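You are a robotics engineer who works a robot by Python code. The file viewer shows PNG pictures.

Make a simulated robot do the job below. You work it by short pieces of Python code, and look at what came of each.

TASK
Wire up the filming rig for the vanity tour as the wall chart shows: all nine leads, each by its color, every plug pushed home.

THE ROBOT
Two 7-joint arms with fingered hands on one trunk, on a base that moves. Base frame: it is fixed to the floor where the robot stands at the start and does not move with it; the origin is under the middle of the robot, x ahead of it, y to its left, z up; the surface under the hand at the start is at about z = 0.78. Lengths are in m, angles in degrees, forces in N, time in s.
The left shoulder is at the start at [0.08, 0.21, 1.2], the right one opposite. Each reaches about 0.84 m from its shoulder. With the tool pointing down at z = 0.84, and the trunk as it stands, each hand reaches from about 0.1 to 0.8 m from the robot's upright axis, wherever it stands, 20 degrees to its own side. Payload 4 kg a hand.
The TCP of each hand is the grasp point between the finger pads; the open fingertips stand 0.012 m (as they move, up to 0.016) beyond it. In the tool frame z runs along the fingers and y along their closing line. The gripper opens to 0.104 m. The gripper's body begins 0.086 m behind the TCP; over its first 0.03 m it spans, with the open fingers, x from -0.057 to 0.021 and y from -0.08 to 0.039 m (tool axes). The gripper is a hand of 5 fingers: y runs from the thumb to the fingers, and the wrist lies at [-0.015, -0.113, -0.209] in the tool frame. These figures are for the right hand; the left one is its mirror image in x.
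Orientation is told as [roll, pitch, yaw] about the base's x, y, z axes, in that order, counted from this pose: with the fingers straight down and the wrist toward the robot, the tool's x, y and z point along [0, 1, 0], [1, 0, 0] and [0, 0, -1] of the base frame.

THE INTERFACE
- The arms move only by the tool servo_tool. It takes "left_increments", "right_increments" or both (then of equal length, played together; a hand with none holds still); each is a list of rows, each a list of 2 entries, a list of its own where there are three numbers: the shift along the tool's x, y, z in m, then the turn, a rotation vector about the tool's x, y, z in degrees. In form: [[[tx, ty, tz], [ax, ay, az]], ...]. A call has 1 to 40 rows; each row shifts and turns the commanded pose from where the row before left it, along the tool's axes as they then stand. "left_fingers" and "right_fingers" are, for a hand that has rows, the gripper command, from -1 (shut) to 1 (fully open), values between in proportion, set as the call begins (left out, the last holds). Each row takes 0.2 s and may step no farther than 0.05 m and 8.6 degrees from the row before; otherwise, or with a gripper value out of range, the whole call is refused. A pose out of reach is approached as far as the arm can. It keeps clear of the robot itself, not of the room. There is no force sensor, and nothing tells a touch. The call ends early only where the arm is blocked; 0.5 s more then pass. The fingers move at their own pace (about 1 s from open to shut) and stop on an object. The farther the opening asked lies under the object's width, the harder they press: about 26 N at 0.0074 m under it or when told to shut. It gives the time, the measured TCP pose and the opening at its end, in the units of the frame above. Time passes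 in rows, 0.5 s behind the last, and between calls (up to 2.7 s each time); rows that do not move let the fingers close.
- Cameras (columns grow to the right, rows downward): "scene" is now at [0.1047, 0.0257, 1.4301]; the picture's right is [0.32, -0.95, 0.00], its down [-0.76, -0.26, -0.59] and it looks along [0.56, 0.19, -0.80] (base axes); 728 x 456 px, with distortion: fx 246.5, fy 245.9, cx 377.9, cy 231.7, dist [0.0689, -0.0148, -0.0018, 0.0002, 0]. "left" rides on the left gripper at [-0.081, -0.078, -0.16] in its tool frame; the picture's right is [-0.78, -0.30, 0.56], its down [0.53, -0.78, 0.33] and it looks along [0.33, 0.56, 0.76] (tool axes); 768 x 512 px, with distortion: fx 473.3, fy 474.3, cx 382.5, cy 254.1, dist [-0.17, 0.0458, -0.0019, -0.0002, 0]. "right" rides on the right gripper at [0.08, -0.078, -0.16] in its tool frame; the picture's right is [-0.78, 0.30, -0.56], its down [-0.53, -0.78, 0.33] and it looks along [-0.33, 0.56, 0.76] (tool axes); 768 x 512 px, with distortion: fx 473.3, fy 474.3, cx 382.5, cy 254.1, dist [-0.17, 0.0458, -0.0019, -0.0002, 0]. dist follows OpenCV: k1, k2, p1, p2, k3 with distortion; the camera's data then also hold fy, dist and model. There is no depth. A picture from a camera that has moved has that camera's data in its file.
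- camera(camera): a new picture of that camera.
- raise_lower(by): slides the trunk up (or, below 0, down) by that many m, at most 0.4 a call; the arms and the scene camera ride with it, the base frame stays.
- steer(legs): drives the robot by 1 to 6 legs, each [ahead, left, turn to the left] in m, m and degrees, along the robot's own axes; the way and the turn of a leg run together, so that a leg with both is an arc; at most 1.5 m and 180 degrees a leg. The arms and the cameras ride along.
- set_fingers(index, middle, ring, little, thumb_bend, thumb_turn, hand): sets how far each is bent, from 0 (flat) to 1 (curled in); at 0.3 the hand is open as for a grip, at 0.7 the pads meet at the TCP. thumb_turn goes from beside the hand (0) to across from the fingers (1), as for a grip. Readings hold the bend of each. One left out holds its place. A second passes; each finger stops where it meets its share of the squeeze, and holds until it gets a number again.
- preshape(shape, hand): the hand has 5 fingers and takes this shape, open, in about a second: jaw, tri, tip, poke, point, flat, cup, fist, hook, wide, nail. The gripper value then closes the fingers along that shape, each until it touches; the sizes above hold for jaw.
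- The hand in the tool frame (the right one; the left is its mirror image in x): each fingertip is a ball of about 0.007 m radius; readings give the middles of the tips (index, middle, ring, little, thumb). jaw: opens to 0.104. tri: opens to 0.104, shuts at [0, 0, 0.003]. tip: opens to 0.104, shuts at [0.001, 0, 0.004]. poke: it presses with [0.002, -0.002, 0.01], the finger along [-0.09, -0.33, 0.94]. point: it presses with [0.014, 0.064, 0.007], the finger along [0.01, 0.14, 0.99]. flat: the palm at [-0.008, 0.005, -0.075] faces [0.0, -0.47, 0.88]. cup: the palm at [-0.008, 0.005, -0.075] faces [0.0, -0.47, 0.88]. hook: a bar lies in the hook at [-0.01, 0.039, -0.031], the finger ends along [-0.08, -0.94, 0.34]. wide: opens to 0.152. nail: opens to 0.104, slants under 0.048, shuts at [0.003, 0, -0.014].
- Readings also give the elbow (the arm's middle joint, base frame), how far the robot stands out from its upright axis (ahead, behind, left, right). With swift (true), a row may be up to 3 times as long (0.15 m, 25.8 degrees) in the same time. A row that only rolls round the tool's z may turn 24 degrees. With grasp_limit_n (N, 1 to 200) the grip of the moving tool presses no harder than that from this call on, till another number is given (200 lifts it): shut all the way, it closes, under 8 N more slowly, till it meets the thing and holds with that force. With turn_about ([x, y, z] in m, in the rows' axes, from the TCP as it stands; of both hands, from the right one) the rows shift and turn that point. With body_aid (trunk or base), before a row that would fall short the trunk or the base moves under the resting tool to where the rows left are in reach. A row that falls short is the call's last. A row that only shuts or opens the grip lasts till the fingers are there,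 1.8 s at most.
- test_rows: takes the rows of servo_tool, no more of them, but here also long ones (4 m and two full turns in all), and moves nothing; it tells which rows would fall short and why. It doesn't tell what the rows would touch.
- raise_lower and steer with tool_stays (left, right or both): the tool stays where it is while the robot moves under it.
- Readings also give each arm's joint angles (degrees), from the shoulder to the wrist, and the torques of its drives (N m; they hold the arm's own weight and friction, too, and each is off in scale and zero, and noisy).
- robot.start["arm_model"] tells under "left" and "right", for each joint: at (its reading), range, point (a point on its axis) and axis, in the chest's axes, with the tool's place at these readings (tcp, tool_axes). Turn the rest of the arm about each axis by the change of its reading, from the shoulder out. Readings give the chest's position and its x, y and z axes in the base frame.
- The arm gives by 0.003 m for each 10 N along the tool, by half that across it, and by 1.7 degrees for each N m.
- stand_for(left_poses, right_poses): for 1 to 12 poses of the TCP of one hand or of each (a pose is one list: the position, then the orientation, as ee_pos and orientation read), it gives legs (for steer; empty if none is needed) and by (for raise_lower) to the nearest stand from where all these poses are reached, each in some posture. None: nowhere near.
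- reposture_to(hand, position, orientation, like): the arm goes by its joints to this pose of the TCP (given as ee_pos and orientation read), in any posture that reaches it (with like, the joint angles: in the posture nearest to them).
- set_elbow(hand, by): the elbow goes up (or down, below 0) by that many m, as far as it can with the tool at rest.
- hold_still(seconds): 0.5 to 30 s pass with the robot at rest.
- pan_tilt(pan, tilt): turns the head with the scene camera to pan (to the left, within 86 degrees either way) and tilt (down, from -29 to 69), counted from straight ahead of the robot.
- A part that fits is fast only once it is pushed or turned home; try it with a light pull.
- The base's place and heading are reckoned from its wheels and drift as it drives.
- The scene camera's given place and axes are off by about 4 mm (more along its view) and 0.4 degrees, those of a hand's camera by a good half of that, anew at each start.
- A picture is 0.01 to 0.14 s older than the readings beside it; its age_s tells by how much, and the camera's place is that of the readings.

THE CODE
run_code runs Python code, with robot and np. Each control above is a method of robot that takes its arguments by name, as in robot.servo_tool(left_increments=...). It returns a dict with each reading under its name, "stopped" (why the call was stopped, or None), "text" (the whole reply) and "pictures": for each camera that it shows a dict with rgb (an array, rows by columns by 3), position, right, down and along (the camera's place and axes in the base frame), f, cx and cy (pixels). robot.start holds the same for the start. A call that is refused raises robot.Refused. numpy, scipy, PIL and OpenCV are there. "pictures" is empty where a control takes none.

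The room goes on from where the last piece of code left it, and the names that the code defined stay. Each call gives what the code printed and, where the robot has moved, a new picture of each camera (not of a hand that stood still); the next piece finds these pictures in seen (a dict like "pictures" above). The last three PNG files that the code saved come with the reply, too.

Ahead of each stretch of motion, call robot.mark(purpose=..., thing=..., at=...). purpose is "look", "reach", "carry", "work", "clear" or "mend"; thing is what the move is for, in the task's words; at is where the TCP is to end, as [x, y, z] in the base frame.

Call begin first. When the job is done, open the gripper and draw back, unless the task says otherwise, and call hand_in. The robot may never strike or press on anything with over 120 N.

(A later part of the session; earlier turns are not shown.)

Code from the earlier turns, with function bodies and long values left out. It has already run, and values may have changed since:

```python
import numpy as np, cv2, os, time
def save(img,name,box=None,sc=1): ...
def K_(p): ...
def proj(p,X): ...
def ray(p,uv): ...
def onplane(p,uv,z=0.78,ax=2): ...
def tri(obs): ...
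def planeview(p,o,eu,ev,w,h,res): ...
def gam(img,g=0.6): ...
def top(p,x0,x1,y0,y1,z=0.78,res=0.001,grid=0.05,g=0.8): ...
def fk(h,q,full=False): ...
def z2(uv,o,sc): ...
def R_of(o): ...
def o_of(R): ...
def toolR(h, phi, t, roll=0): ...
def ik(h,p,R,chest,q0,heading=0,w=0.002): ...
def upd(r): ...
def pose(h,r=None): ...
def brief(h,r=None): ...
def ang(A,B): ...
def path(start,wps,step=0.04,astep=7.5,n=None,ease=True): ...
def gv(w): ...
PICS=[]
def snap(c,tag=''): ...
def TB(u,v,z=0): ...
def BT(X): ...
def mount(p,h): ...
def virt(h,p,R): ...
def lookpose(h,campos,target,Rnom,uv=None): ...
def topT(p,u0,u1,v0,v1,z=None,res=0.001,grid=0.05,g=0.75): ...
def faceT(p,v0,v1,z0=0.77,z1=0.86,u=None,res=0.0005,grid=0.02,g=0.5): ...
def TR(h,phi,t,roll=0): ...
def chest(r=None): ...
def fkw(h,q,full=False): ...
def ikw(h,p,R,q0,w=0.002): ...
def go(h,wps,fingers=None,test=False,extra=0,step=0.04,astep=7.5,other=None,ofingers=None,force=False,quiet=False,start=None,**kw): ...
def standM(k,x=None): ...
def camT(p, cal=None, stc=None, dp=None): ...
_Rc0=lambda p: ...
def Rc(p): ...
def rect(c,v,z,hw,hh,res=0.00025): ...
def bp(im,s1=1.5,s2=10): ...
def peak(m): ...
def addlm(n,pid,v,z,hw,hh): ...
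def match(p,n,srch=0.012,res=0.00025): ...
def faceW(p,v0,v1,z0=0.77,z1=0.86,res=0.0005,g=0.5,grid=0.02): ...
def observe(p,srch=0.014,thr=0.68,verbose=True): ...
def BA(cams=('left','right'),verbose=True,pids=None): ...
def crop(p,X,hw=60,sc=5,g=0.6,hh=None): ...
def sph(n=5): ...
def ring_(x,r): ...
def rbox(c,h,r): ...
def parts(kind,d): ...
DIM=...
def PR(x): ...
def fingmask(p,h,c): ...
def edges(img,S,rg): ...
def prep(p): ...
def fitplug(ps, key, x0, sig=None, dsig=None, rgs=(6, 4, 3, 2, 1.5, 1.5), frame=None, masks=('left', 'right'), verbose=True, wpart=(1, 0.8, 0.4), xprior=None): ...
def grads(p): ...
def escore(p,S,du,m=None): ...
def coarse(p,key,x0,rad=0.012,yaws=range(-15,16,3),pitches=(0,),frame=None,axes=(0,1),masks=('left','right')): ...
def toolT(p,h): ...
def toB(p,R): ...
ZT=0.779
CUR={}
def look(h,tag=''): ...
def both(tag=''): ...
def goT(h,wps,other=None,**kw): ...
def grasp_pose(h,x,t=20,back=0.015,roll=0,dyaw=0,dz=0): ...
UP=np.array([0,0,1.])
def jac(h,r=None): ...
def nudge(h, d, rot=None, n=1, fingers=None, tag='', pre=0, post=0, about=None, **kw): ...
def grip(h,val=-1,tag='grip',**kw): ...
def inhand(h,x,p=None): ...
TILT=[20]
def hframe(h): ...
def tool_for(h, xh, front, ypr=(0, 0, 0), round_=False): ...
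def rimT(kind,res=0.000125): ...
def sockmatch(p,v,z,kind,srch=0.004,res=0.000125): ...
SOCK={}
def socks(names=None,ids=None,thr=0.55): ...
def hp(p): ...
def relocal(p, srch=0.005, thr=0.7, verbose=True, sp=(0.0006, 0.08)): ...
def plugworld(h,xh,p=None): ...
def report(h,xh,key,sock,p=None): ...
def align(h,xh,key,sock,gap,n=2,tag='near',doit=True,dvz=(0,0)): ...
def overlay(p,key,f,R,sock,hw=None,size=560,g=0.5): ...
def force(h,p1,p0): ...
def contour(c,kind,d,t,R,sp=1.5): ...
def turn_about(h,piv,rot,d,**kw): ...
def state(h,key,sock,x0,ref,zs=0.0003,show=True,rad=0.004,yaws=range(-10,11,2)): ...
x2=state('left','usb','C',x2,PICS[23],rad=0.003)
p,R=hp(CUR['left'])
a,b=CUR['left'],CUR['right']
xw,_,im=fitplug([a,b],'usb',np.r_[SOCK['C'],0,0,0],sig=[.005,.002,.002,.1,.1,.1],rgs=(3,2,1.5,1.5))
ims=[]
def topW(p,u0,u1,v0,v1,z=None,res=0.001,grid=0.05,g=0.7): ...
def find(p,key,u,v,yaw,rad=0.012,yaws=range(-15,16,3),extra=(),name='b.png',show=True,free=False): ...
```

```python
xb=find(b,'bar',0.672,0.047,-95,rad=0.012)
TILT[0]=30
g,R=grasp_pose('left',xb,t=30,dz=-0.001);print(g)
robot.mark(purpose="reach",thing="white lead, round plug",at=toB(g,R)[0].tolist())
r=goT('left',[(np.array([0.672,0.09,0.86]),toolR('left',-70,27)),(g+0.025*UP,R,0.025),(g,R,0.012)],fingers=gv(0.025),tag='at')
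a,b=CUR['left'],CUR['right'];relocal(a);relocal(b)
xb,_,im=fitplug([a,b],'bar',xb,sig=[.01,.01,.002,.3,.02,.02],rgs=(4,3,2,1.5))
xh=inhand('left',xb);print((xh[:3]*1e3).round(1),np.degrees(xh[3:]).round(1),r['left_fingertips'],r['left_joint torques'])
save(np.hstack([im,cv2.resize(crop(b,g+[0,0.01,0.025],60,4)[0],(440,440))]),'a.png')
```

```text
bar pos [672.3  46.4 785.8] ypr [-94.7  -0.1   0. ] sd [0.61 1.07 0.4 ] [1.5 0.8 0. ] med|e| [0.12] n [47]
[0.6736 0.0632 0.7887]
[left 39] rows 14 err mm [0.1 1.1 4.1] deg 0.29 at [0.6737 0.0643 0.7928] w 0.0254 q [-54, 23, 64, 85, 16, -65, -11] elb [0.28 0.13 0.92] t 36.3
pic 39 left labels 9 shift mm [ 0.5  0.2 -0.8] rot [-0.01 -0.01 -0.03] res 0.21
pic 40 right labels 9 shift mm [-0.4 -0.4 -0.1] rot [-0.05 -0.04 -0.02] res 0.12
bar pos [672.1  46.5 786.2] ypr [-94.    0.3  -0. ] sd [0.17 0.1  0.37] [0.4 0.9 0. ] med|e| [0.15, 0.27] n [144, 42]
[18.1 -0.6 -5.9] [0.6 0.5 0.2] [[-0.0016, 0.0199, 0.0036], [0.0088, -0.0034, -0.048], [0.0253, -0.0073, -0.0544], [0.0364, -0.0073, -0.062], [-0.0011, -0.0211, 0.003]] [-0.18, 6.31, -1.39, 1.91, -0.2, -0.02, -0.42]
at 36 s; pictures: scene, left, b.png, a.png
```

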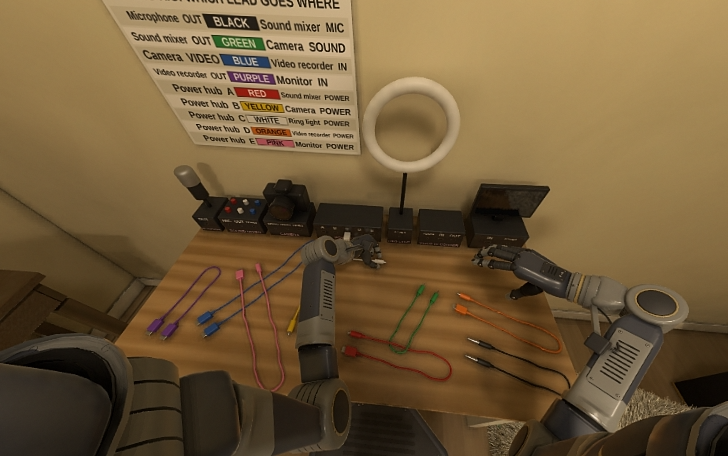

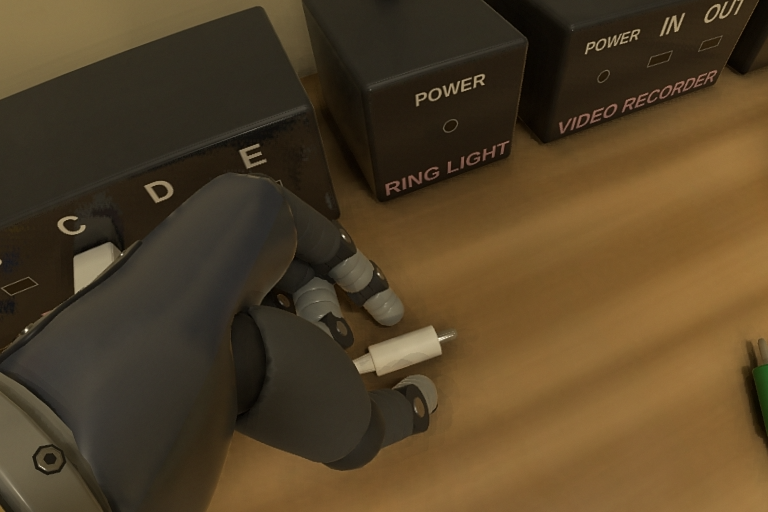

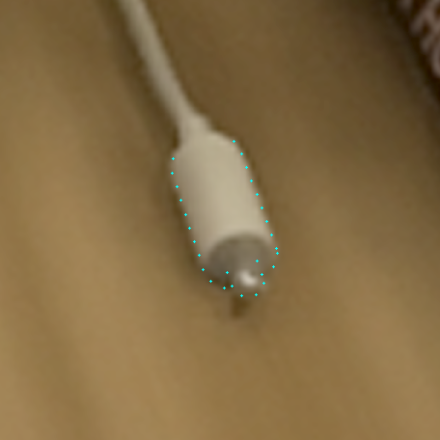

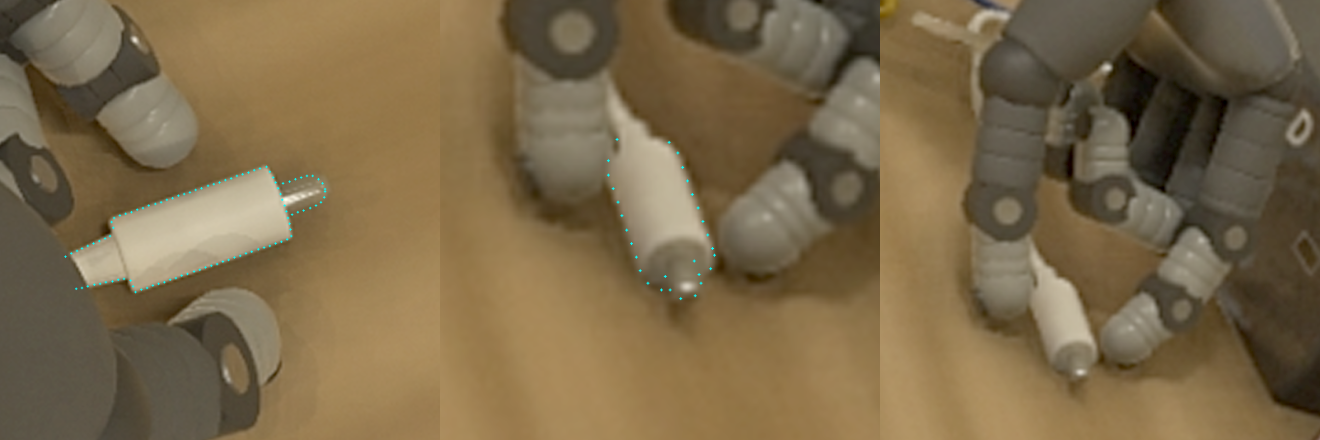

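```python
grip('left')
a,b=CUR['left'],CUR['right'];relocal(a);relocal(b)
x0=coarse(a,'bar',xh,rad=0.004,yaws=range(-6,7,2),frame=hframe('left'))
xh,_,im1=fitplug([a,b],'bar',x0,sig=[.005,.005,.0005,.3,.03,.03],rgs=(2,1.5,1.5),frame=hframe('left'))
robot.mark(purpose="carry",thing="white lead, round plug to ring light POWER",at=toB([0.735,0.0,0.825],np.eye(3))[0].tolist())
p,R=hp(a)
r=goT('left',[(p+[0,0,0.016],R,0.01),(p+[0.0,-0.012,0.042],toolR('left',-80,30),0.015)],tag='lift')
a,b=CUR['left'],CUR['right'];relocal(a);relocal(b)
xh,_,im2=fitplug([a,b],'bar',xh,sig=[.005,.005,.003,.3,.2,.03],rgs=(3,2,1.5,1.5),frame=hframe('left'))
print(r['left_fingertips'])
save(np.vstack([im1,im2]),'a.png')
```

```text
[left 41] w 0.0105 tips [[0.2, 14.8, 4.8], [0.3, -14.9, 2.9]] at [0.6775 0.0648 0.7939] tq [-1.45, 4.13, -1.21, 1.39, -0.45, -1.01, -0.55] t 37.0
pic 41 left labels 9 shift mm [-0.7 -1.  -1. ] rot [-0.08  0.    0.05] res 0.26
pic 42 right labels 9 shift mm [-0.4 -0.5 -0.2] rot [-0.05 -0.03 -0.01] res 0.11
bar pos [17.5 -1.8 -6.2] ypr [ 0.2 -0.7  0.2] sd [0.14 0.17 0.38] [0.6 1.3 0. ] med|e| [0.11, 0.68] n [113, 29]
[left 43] rows 5 err mm [-1.   0.4 -3.9] deg 0.28 at [0.6756 0.0524 0.8309] w 0.0 q [-66, 23, 66, 94, 0, -62, 14] elb [0.25 0.12 0.92] t 38.7
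pic 43 left labels 7 shift mm [-0.3 -0.6 -0.6] rot [-0.04 -0.01 -0.05] res 0.13
pic 44 right labels 9 shift mm [ 0.3 -0.1  0.6] rot [-0.    0.05 -0.08] res 0.15
bar pos [18.1 -0.7 -5.7] ypr [-1.9 -0.6  0.2] sd [2.63 3.08 1.85] [ 6.8 10.9  0. ] med|e| [0.23, 0.02] n [3, 3]
[[-0.0032, 0.0019, 0.0039], [0.0081, -0.004, -0.0489], [0.0257, -0.0071, -0.0579], [0.0364, -0.0075, -0.0636], [0.0018, -0.0037, 0.0028]]
at 39 s; pictures: scene, left, a.png
```

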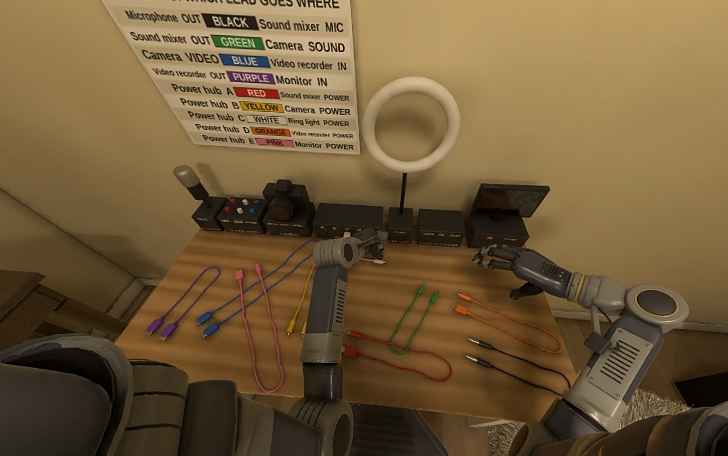

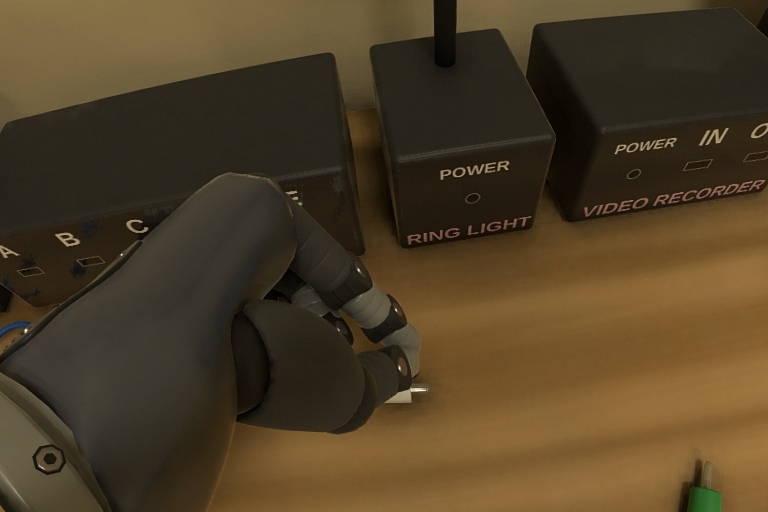

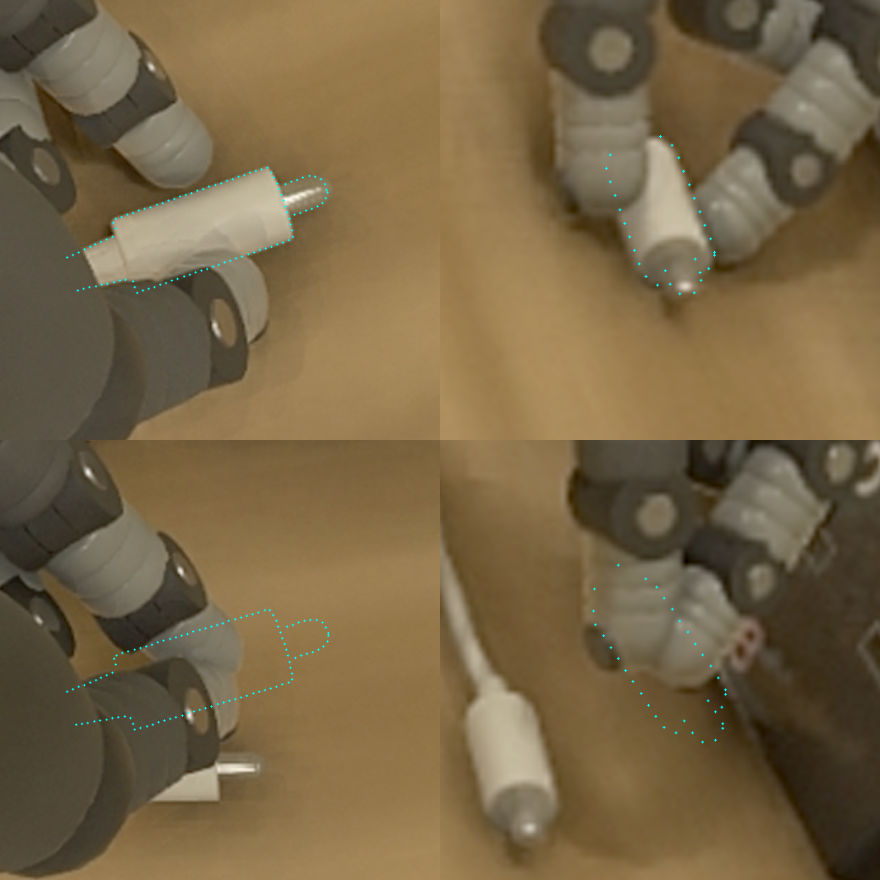

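```python
xb=find(CUR['right'],'bar',0.672,0.047,-95,rad=0.008,show=False)
robot.mark(purpose="mend",thing="white lead, round plug",at=toB([0.674,0.063,0.785],np.eye(3))[0].tolist())
r=upd(robot.preshape(shape='nail',hand='left'));print(r['left_fingertips'],r['left_bend'])
TILT[0]=25
g,R=grasp_pose('left',xb,t=25)
r=goT('left',[(g+0.018*UP,R,0.012)],fingers=gv(0.023),tag='hover')
print(r['left_fingertips'],r['left_bend'])
a,b=CUR['left'],CUR['right'];relocal(a);relocal(b)
xb,_,im=fitplug([a,b],'bar',xb,sig=[.01,.01,.002,.3,.02,.02],rgs=(4,3,2,1.5))
save(np.hstack([crop(a,g+[0,0.0,0.02],75,4)[0],crop(b,g+[0,0.01,0.03],60,5)[0]]),'a.png')
```

```text
bar pos [670.7  47.7 785.8] ypr [-99.4  -0.3   0. ] sd [0.58 1.03 0.4 ] [1.1 0.8 0. ] med|e| [0.12] n [44]
[[-0.0004, 0.0543, 0.0038], [0.0081, -0.0039, -0.0481], [0.024, -0.0066, -0.0574], [0.0364, -0.0075, -0.0636], [0.0009, -0.0553, 0.003]] [0.33, 0.93, 0.96, 0.97, 0.36, 0.99]
[left 45] rows 4 err mm [-0.7 -0.7 -0.7] deg 0.28 at [0.6727 0.0633 0.8072] w 0.0407 q [-52, 26, 61, 87, 10, -70, -14] elb [0.28 0.13 0.93] t 41.2
[[-0.0015, 0.0208, -0.0137], [0.0081, -0.0039, -0.0481], [0.0236, -0.0068, -0.0552], [0.0363, -0.0085, -0.0618], [-0.0002, -0.032, -0.0128]] [0.71, 0.93, 0.95, 0.96, 0.39, 1.0]
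pic 45 left labels 5 shift mm [-0.3 -0.1  0. ] rot [-0.    0.03 -0.  ] res 0.05
pic 46 right labels 9 shift mm [ 0.2 -0.1  0.6] rot [-0.    0.05 -0.08] res 0.1
bar pos [670.8  47.2 785.9] ypr [-98.    0.1   0. ] sd [0.17 0.08 0.4 ] [0.4 0.9 0. ] med|e| [0.1, 0.19] n [150, 45]
at 41 s; pictures: scene, left, a.png
```

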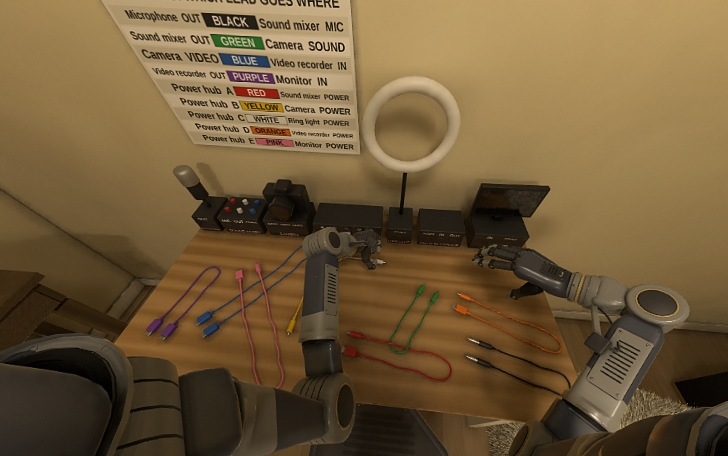

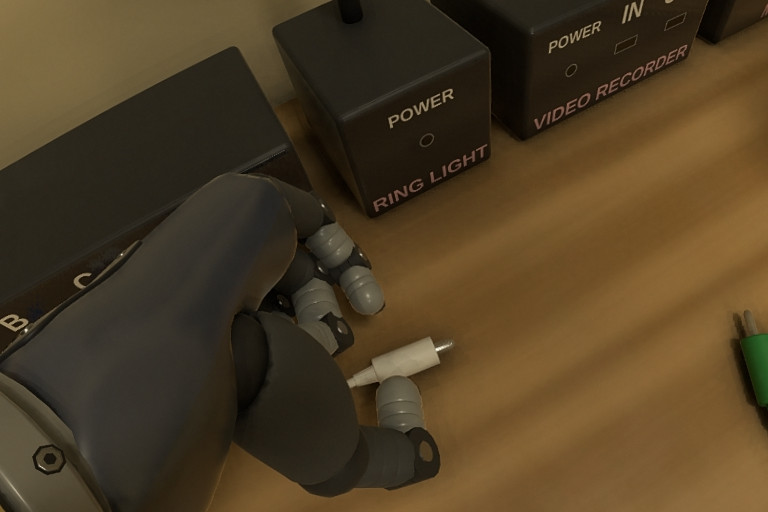

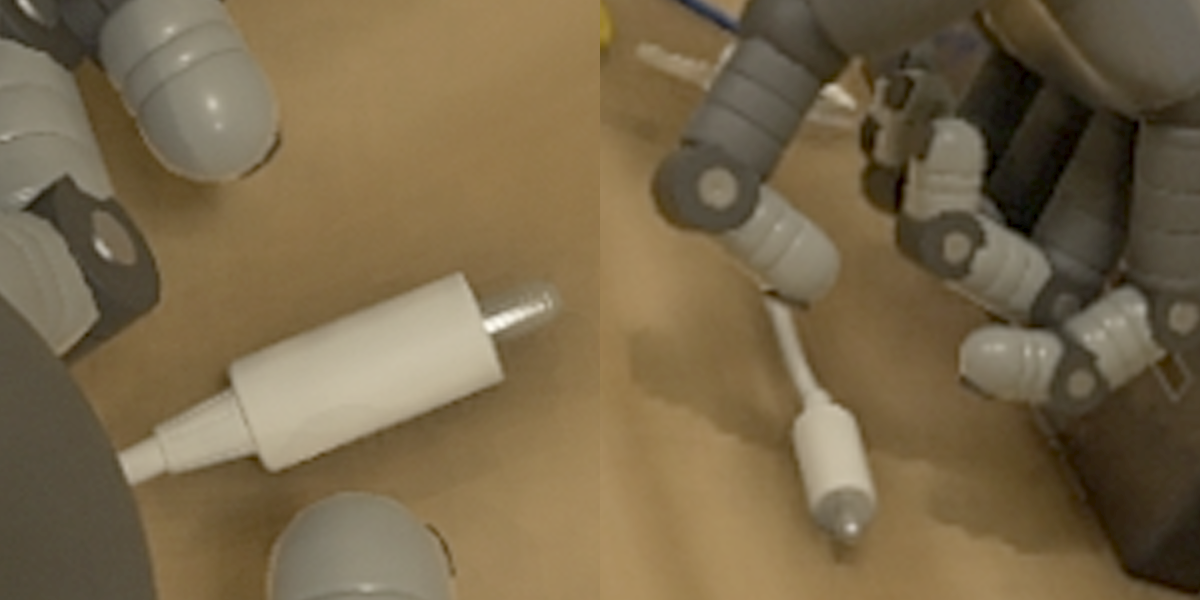

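```python
r=upd(robot.hold_still(seconds=0.5));both('hover')
print(r['left_fingertips'],r['left_bend'],r['left_width'])
a,b=CUR['left'],CUR['right'];relocal(a);relocal(b)
tp,R=hp(a);tips=np.array(r['left_fingertips']);ims=[]
for p,hw,sc in((a,75,4),(b,50,6)):
    c=camT(p);im,M=crop(p,g+[0,0.01,0.025],hw,sc);im=im.copy()
    for t in tips[[0,4]]:
        X=tp+R@t;uv=proj(c,X)[0];cv2.circle(im,tuple(np.round(M@[*uv,1]).astype(int).tolist()),int(sc*0.007*c['f']/np.linalg.norm(X-c['position'])),(0,255,255),1)
    ims.append(im)
save(np.hstack(ims),'a.png');print([(tp+R@t).round(4) for t in tips])
```

```text
[[-0.0031, 0.0198, -0.0145], [0.0075, -0.0046, -0.0469], [0.0254, -0.0065, -0.0547], [0.0363, -0.0085, -0.0618], [-0.0025, -0.0194, -0.0143]] [0.72, 0.93, 0.95, 0.96, 0.5, 1.0] 0.0228
pic 47 left labels 5 shift mm [-0.2 -0.1  0. ] rot [ 0.    0.03 -0.01] res 0.05
pic 48 right labels 9 shift mm [ 0.3 -0.   0.6] rot [-0.    0.05 -0.08] res 0.14
[array([0.6927, 0.0634, 0.8217]), array([0.6724, 0.0902, 0.8467]), array([0.6737, 0.1098, 0.8463]), array([0.6737, 0.1228, 0.8481]), array([0.6541, 0.0702, 0.8213])]
at 42 s; pictures: scene, left, a.png
```

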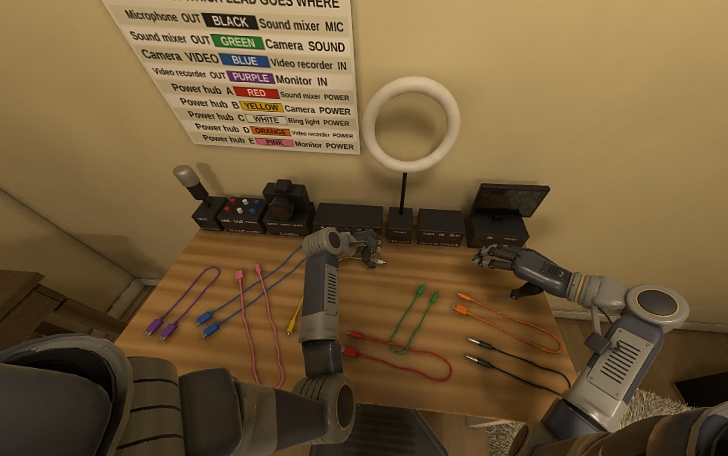

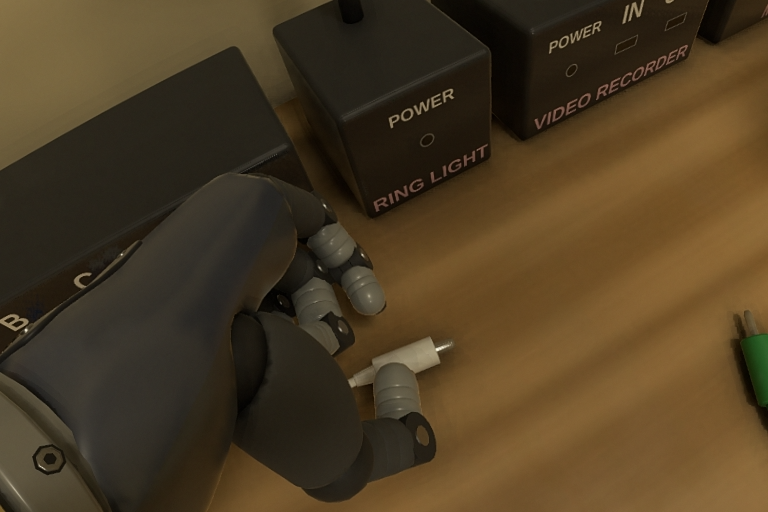

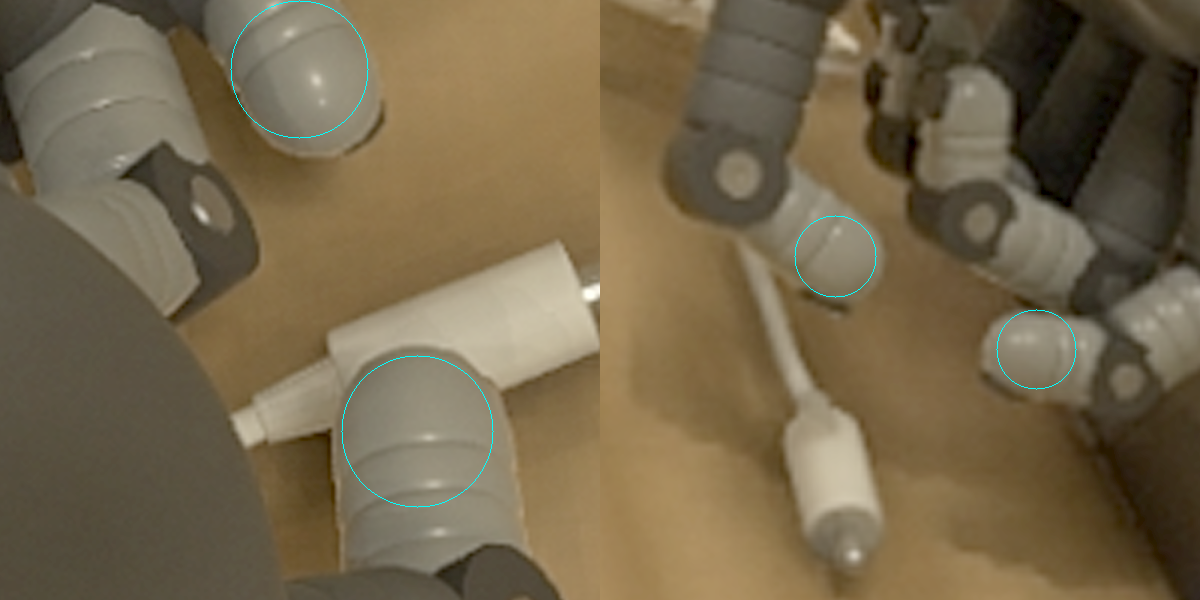

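```python
r=upd(robot.preshape(shape='tip',hand='left'))
TILT[0]=30
def grasp_pose(h,x,t=30,back=0.015,roll=None,dyaw=0,z=0.7935):
    roll=(1.5 if h=='left' else -1.5) if roll is None else roll
    d=np.array([np.cos(x[3]),np.sin(x[3]),0]);P=x[:3]-back*d
    R=toolR(h,np.degrees(x[3])+dyaw,t,roll);g=P-R@[0,0,0.0037];g[2]=z;return g,R
g,R=grasp_pose('left',xb);p,R0=hp(look('left'))
r=goT('left',[(p+[0,0,-0.002],R,0.0005),(g,R,0.005)],fingers=gv(0.022),tag='at')
a,b=CUR['left'],CUR['right'];relocal(a);relocal(b);print(hp(a)[0])
xb,_,im=fitplug([a,b],'bar',xb,sig=[.01,.01,.002,.3,.02,.02],rgs=(4,3,2,1.5))
xh=inhand('left',xb);print((xh[:3]*1e3).round(1),np.degrees(xh[3:]).round(1),r['left_fingertips'],r['left_joint torques'])
save(np.hstack([im,cv2.resize(crop(b,g+[0,0.0,0.0],25,9)[0],(440,440))]),'a.png')
```

```text
[left 50] rows 8 err mm [ 0.2  0.3 -0.7] deg 0.4 at [0.6733 0.0642 0.7928] w 0.0216 q [-52, 23, 63, 84, 18, -67, -16] elb [0.28 0.13 0.92] t 45.4
pic 50 left labels 8 shift mm [ 0.2 -1.   0.2] rot [ 0.02  0.01 -0.  ] res 0.31
pic 51 right labels 9 shift mm [ 0.4 -0.1  0.6] rot [ 0.    0.05 -0.08] res 0.14
[0.6735 0.0631 0.793 ]
bar pos [670.6  47.6 786.4] ypr [-97.8   0.2   0. ] sd [0.19 0.11 0.41] [0.5 0.9 0. ] med|e| [0.19, 0.25] n [146, 39]
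[15.8 -0.8 -6.6] [ 0.4  0.  -1.3] [[0.0007, 0.0191, 0.0035], [0.0081, -0.0032, -0.0474], [0.025, -0.0071, -0.0563], [0.0374, -0.0082, -0.0621], [0.0002, -0.0201, 0.0023]] [0.03, 8.3, -1.94, 5.63, 0.65, 0.36, -0.24]
at 45 s; pictures: scene, left, a.png
```

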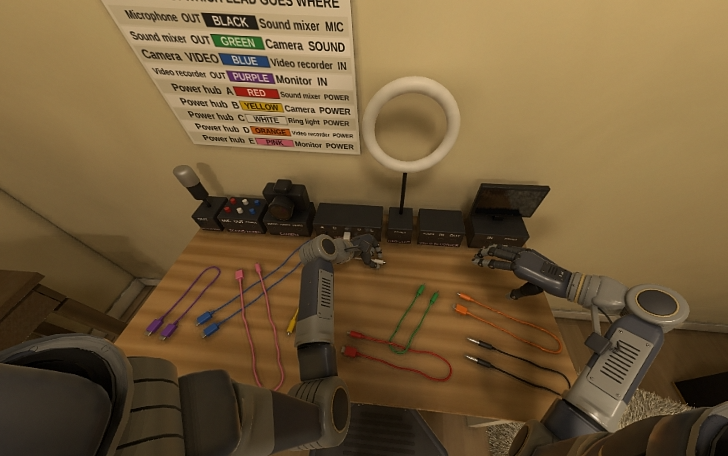

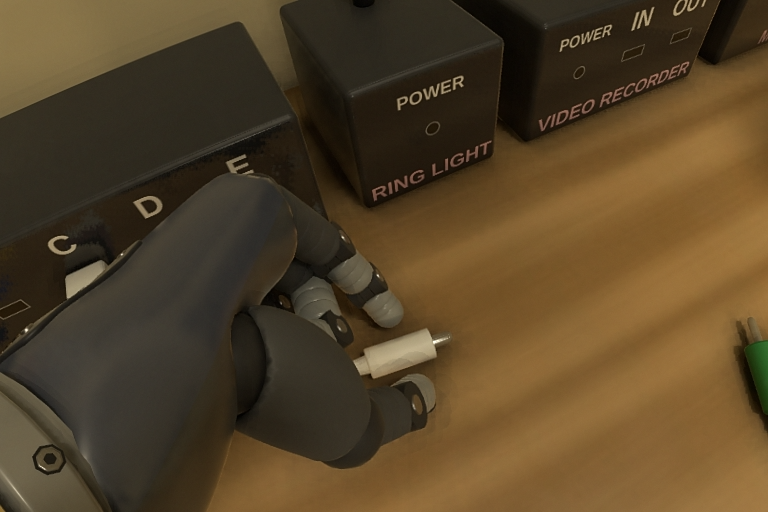

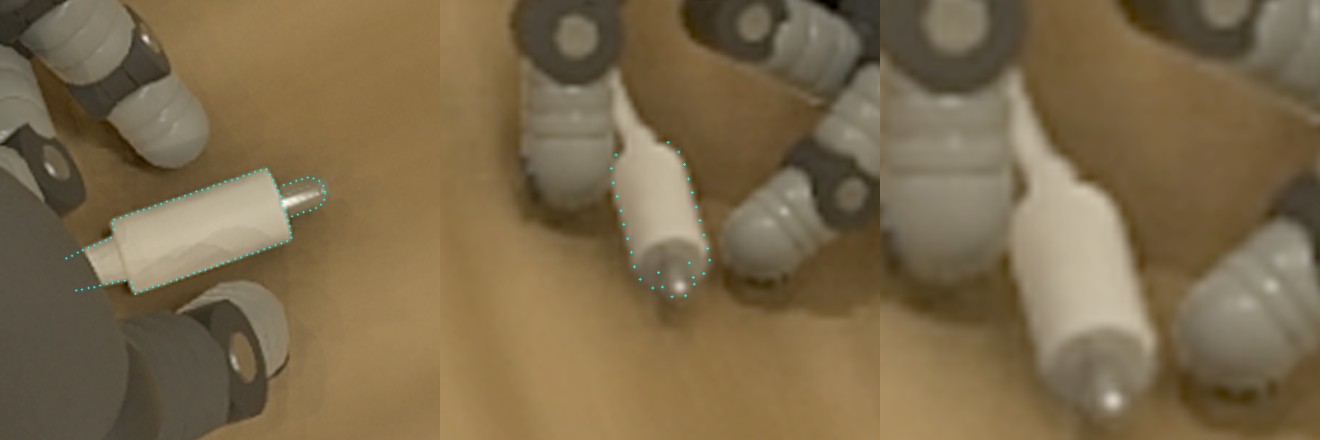

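```python
grip('left')
a,b=CUR['left'],CUR['right'];relocal(a);relocal(b)
x0=coarse(a,'bar',xh,rad=0.004,yaws=range(-8,9,2),frame=hframe('left'))
xh,_,im=fitplug([a,b],'bar',x0,sig=[.005,.005,.0005,.3,.03,.03],rgs=(2,1.5,1.5),frame=hframe('left'))
save(np.hstack([im,cv2.resize(crop(b,g+[0,0.0,0.0],25,9)[0],(440,440))]),'a.png')
```

```text
[left 52] w 0.0088 tips [[-1.5, 4.7, 2.4], [-2.7, -6.2, 0.7]] at [0.6738 0.0643 0.7968] tq [0.01, 5.98, -1.12, 3.17, 0.03, 0.29, -0.47] t 47.0
pic 52 left labels 8 shift mm [-0.2 -1.  -0.7] rot [-0.03  0.05 -0.01] res 0.28
pic 53 right labels 9 shift mm [-0.2 -0.5  0.5] rot [ 0.03  0.03 -0.01] res 0.1
bar pos [15.3 -2.9 -6.9] ypr [-1.4  0.1 -1.3] sd [0.14 0.18 0.4 ] [0.7 1.3 0. ] med|e| [0.11, 1.19] n [61, 18]
at 47 s; pictures: scene, left, a.png
```

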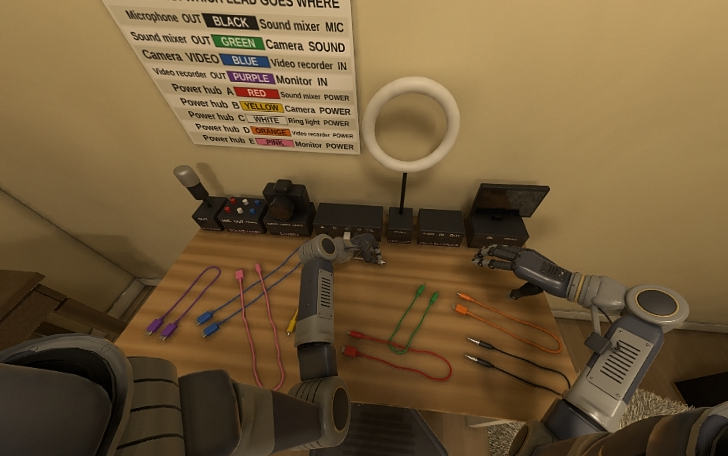

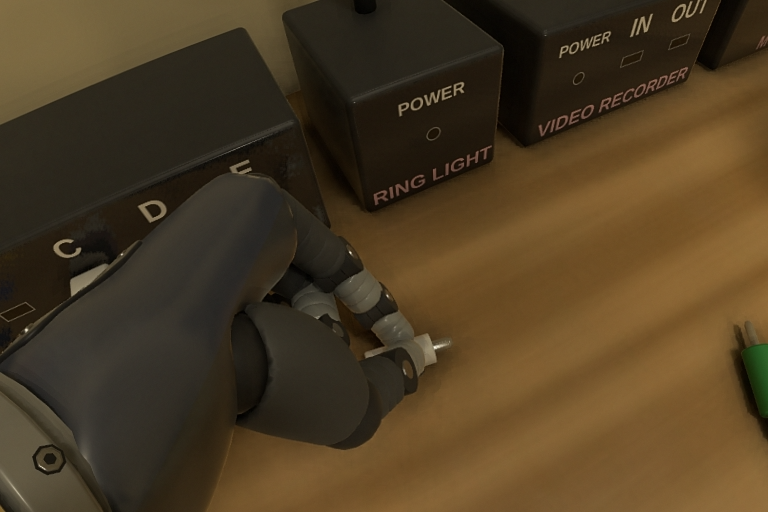

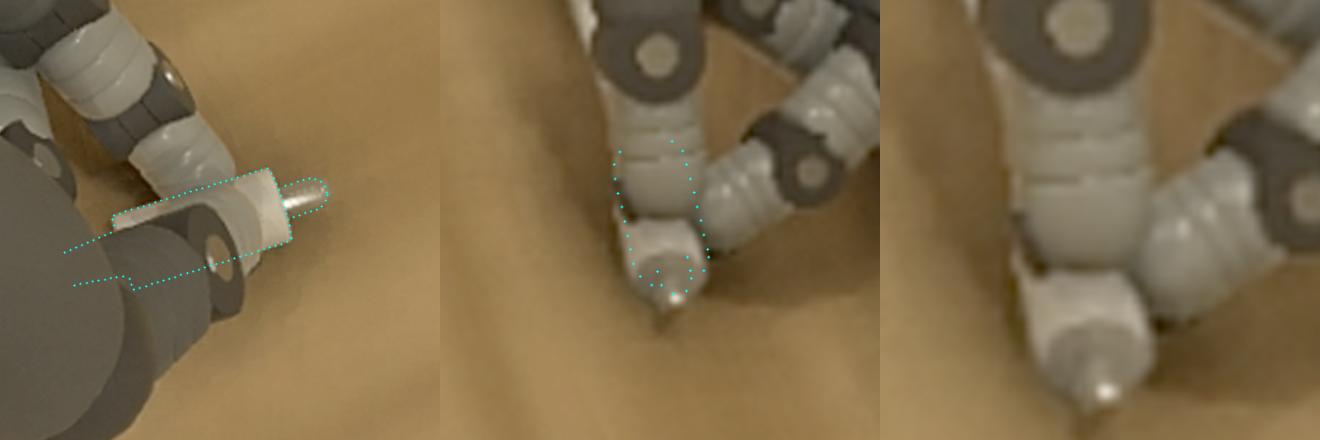

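```python
a,b=PICS[47],PICS[48];tp,R=hp(a);ims=[]
cen=tp+R@[0.015,0,-0.03]
im,Mb=crop(b,cen,62,8,0.5);im=im.copy();c=camT(b)
ima,Ma=crop(a,cen,124,4,0.5)
save(np.hstack([ima[:,250:],im]),'a.png')
print(Ma,Mb)
def backT(p,M,q,ax,val):
    uv=np.linalg.solve(M[:,:2],np.array(q)-M[:,2]);c=camT(p);d=R.T@ray(c,uv)[0];o=R.T@(c['position']-tp);return o+d*(val-o[ax])/d[ax]
print(R.T@(c['position']-tp))
```

```text
[[   4.     0.  -770.5]
 [   0.     4.  -902.5]] [[    8.      0.  -1476.5]
 [    0.      8.   -748.5]]
[-0.4486 -0.1966 -0.014 ]
at 47 s; pictures: a.png
```

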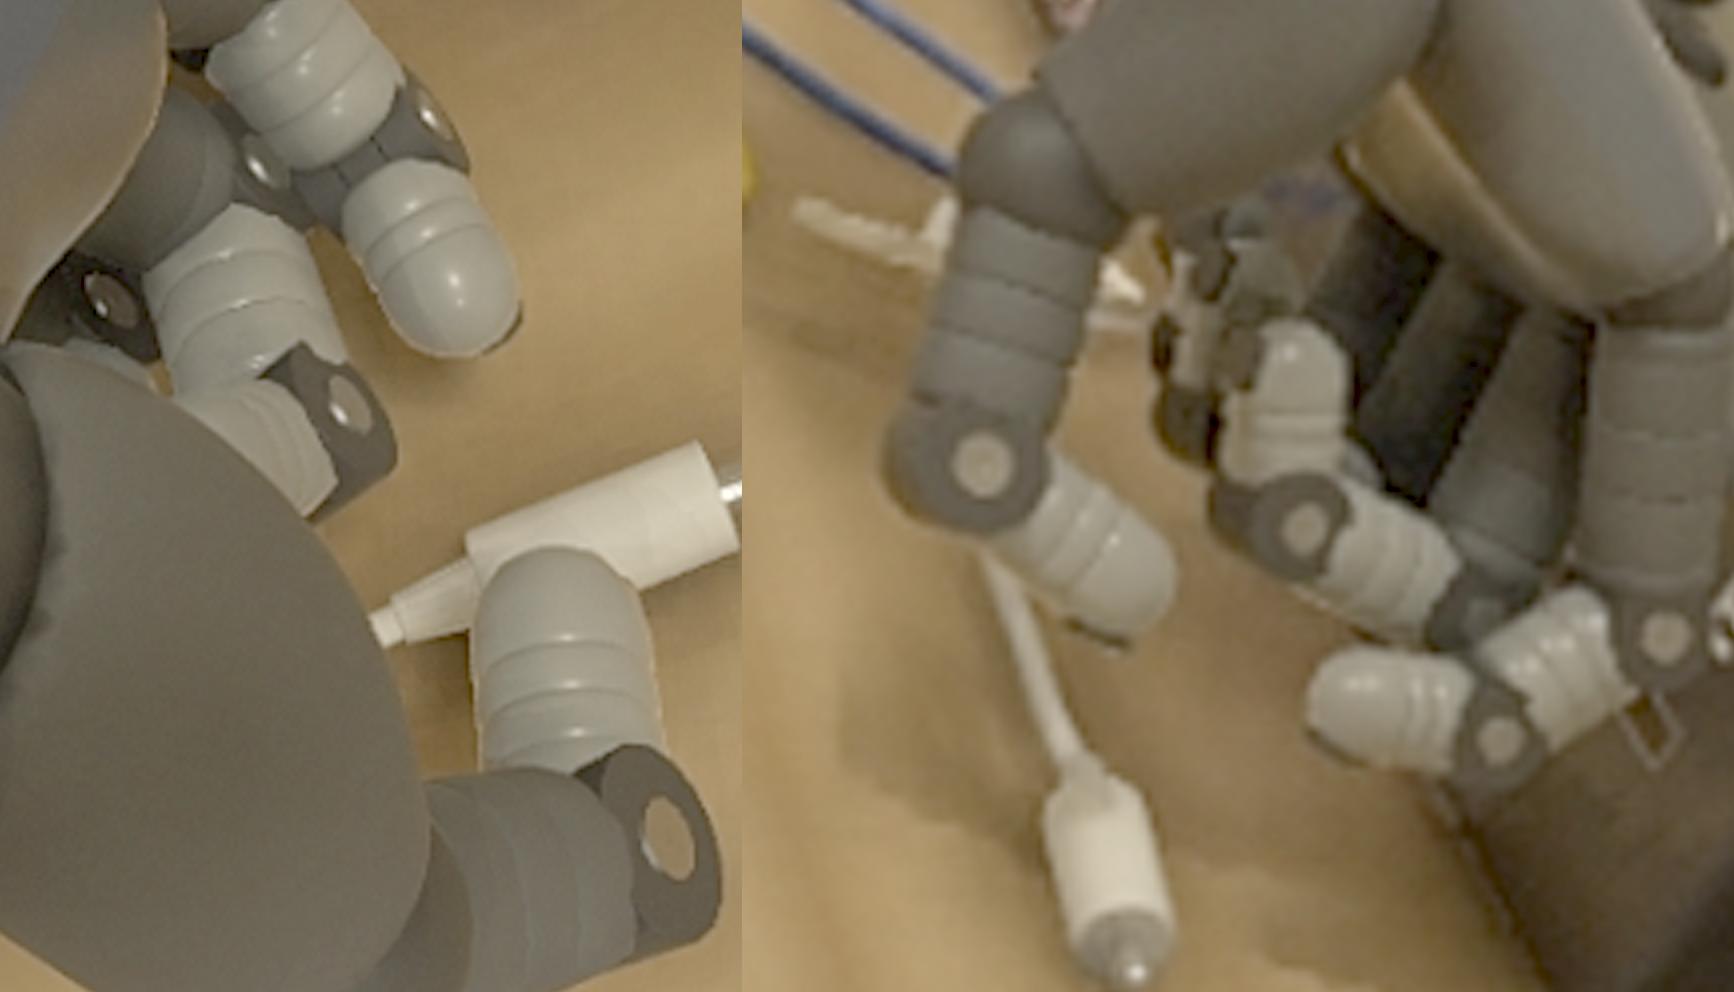

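```python
def prof(ia,x,res=0.0002):
    a,b=PICS[ia],PICS[ia+1];tp,R=hp(a)
    im=gam(planeview(camT(b),tp+R@[x,-0.06,-0.07],R[:,1],R[:,2],620,440,res),0.55).copy()
    for y in np.arange(-0.06,0.061,0.01):
        for z in np.arange(-0.07,0.02,0.01): cv2.drawMarker(im,(int(round((y+0.06)/res)),int(round((z+0.07)/res))),(0,255,255) if abs(y)>1e-6 and abs(z)>1e-6 else (255,0,255),0,5,1)
    return im
save(np.vstack([np.hstack([prof(47,-0.002),prof(47,0.013)]),np.hstack([prof(50,0),prof(52,0)])]),'a.png')
```

```text
at 47 s; pictures: a.png
```

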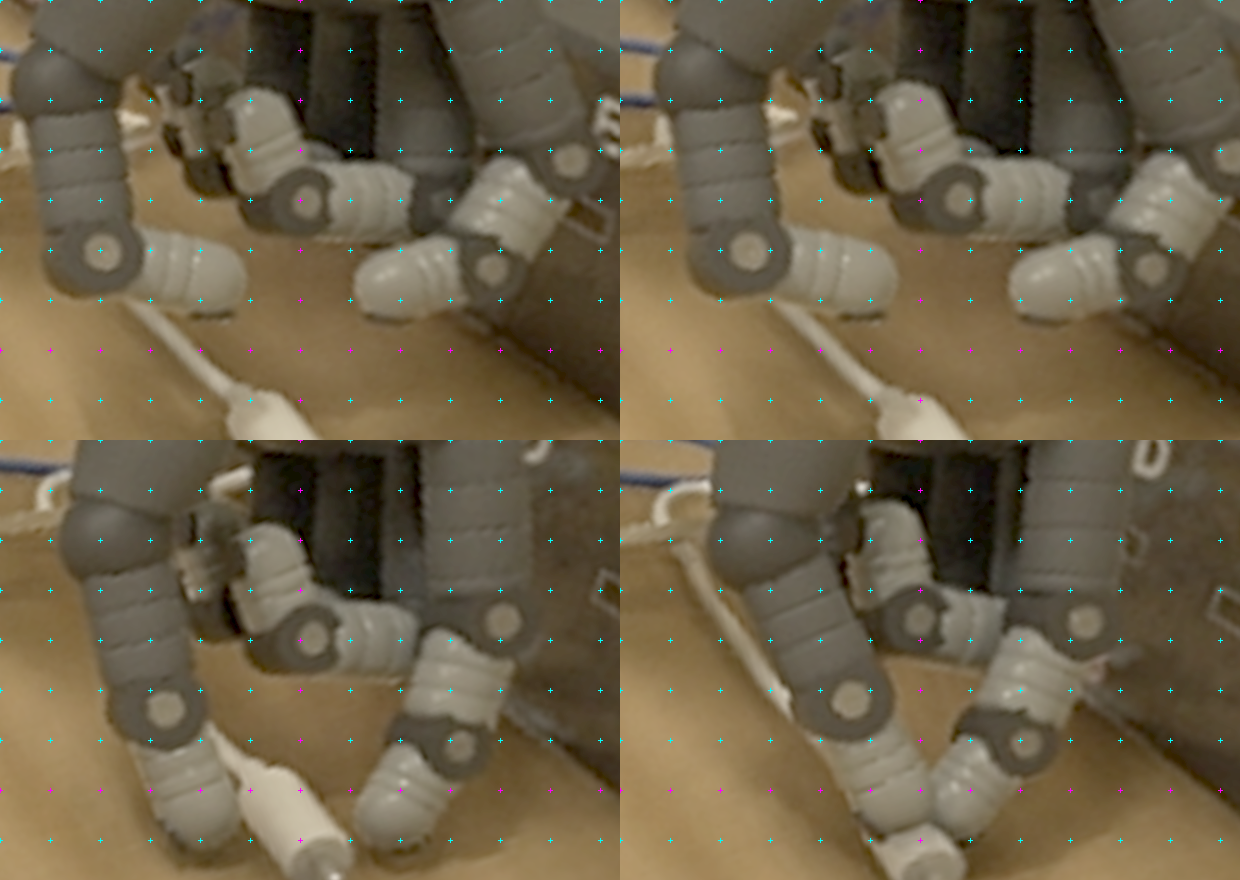

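```python
c=camT(PICS[4]);print('ring',onplane(c,[(412,172),(412,77),(363,124),(461,124)],0.80,ax=0))
robot.mark(purpose="mend",thing="white lead, round plug",at=toB([0.674,0.058,0.776],np.eye(3))[0].tolist())
nudge('left',[0,0,0.008],n=1,fingers=gv(0.03),tag='up')
r=upd(robot.preshape(shape='nail',hand='left'))
a,b=both('nail');relocal(a);relocal(b)
xb=find(a,'bar',xb[0],xb[1],np.degrees(xb[3]),rad=0.008,extra=[b])
print(hp(a)[0],r['left_fingertips'])
```

```text
ring [[ 0.8    -0.0141  1.0367]
 [ 0.8     0.0101  1.2526]
 [ 0.8     0.1091  1.1585]
 [ 0.8    -0.1051  1.166 ]]
[left 54] moved mm [-1.1 -1.4  3.6] turn [0.  0.1 0.1] at [0.6727 0.0629 0.8004] w 0.0231 tq [-0.38, 7.88, -2.09, 5.71, 0.81, 0.45, -0.28] t 47.7
pic 56 left labels 8 shift mm [0.7 0.1 0.2] rot [ 0.04  0.01 -0.  ] res 0.38
pic 57 right labels 8 shift mm [-0.7 -0.2  0.8] rot [ 0.08 -0.01 -0.01] res 0.23
bar pos [669.5  48.3 786.1] ypr [-100.5    0.3   -0. ] sd [0.14 0.1  0.29] [0.4 0.7 0. ] med|e| [0.11, 0.25] n [144, 44]
[0.6733 0.0633 0.8012] [[-0.0001, 0.0537, 0.0032], [0.0086, -0.0046, -0.0481], [0.0244, -0.0066, -0.0559], [0.0356, -0.007, -0.062], [-0.0006, -0.0583, 0.0028]]
at 49 s; pictures: scene, left, b.png
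```

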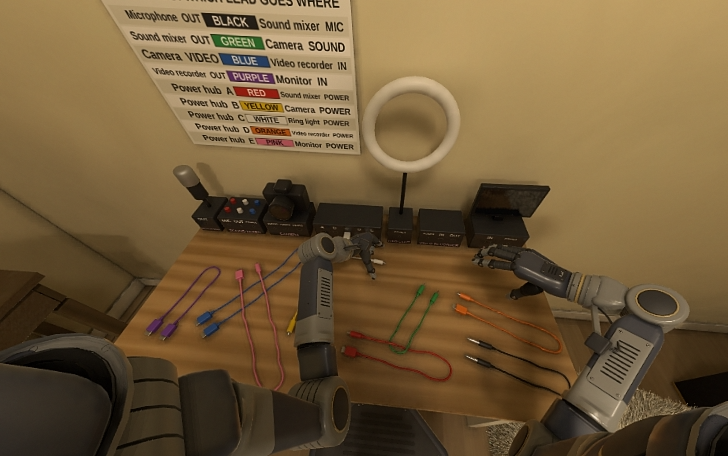

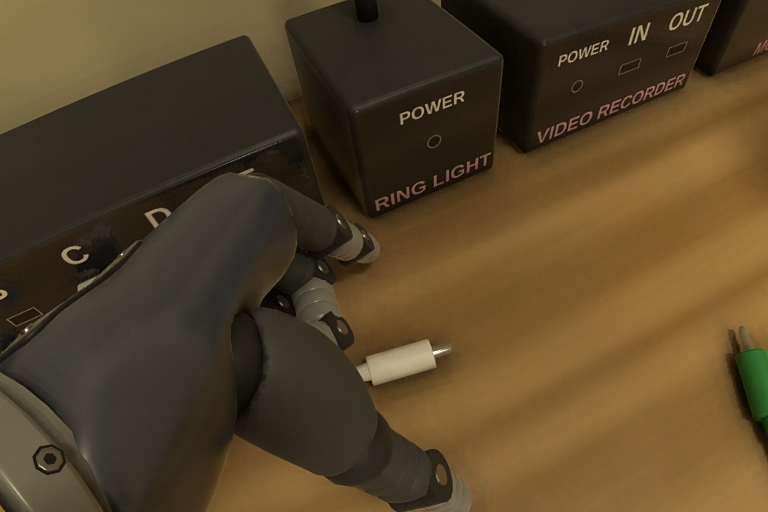

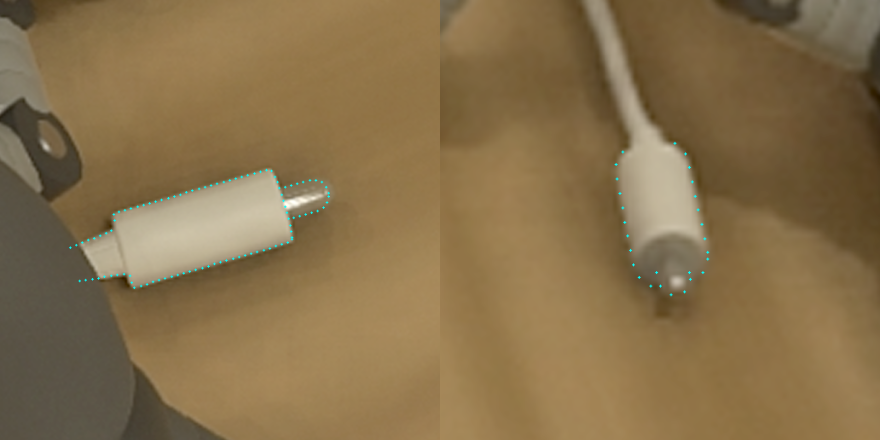

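```python
TILT[0]=20
def nail_pose(h,x,t=20,back=0.015,dyaw=0,z=0.7875):
    d=np.array([np.cos(x[3]),np.sin(x[3]),0]);P=x[:3]-back*d;P[2]=z
    R=toolR(h,np.degrees(x[3])+dyaw,t,0);return P-R@[-0.0025 if h=='left' else 0.0025,0,-0.0135],R
g,R=nail_pose('left',xb);p,R0=hp(look('left'));print(g)
r=goT('left',[(np.r_[g[:2],0.799],R,0.0011),(g,R,0.008)],fingers=gv(0.023),tag='at')
a,b=CUR['left'],CUR['right'];relocal(a);relocal(b);print(hp(a)[0])
xb,_,im=fitplug([a,b],'bar',xb,sig=[.01,.01,.002,.3,.02,.02],rgs=(4,3,2,1.5),masks=())
xh=inhand('left',xb);print((xh[:3]*1e3).round(1),np.degrees(xh[3:]).round(1),r['left_fingertips'],r['left_joint torques'])
save(np.hstack([im,prof(a['id'],-0.002)]),'a.png')
```

```text
[0.6718 0.0608 0.774 ]
[left 59] rows 7 err mm [ 1.5  1.8 -0.2] deg 0.19 at [0.6733 0.0625 0.7738] w 0.0218 q [-53, 23, 59, 83, 8, -64, -14] elb [0.28 0.13 0.92] t 50.8
pic 59 left labels 5 shift mm [ 0.1 -0.6  0.3] rot [ 0.05  0.05 -0.  ] res 0.15
pic 60 right labels 9 shift mm [-0.7 -0.3  0.7] rot [ 0.09 -0.   -0.01] res 0.21
[0.6734 0.0617 0.7741]
bar pos [669.4  48.4 786.7] ypr [-100.3    0.2    0. ] sd [0.18 0.1  0.39] [0.5 0.9 0. ] med|e| [0.18, 0.25] n [148, 44]
[13.8 -1.6 12.5] [ 0.1  0.4 -0.1] [[-0.0033, 0.0159, -0.0136], [0.0086, -0.0046, -0.0481], [0.025, -0.007, -0.0558], [0.0356, -0.007, -0.062], [-0.0017, -0.0174, -0.0161]] [0.0, 8.34, -1.88, 5.38, 0.58, 0.66, -0.31]
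at 51 s; pictures: scene, left, a.png
```

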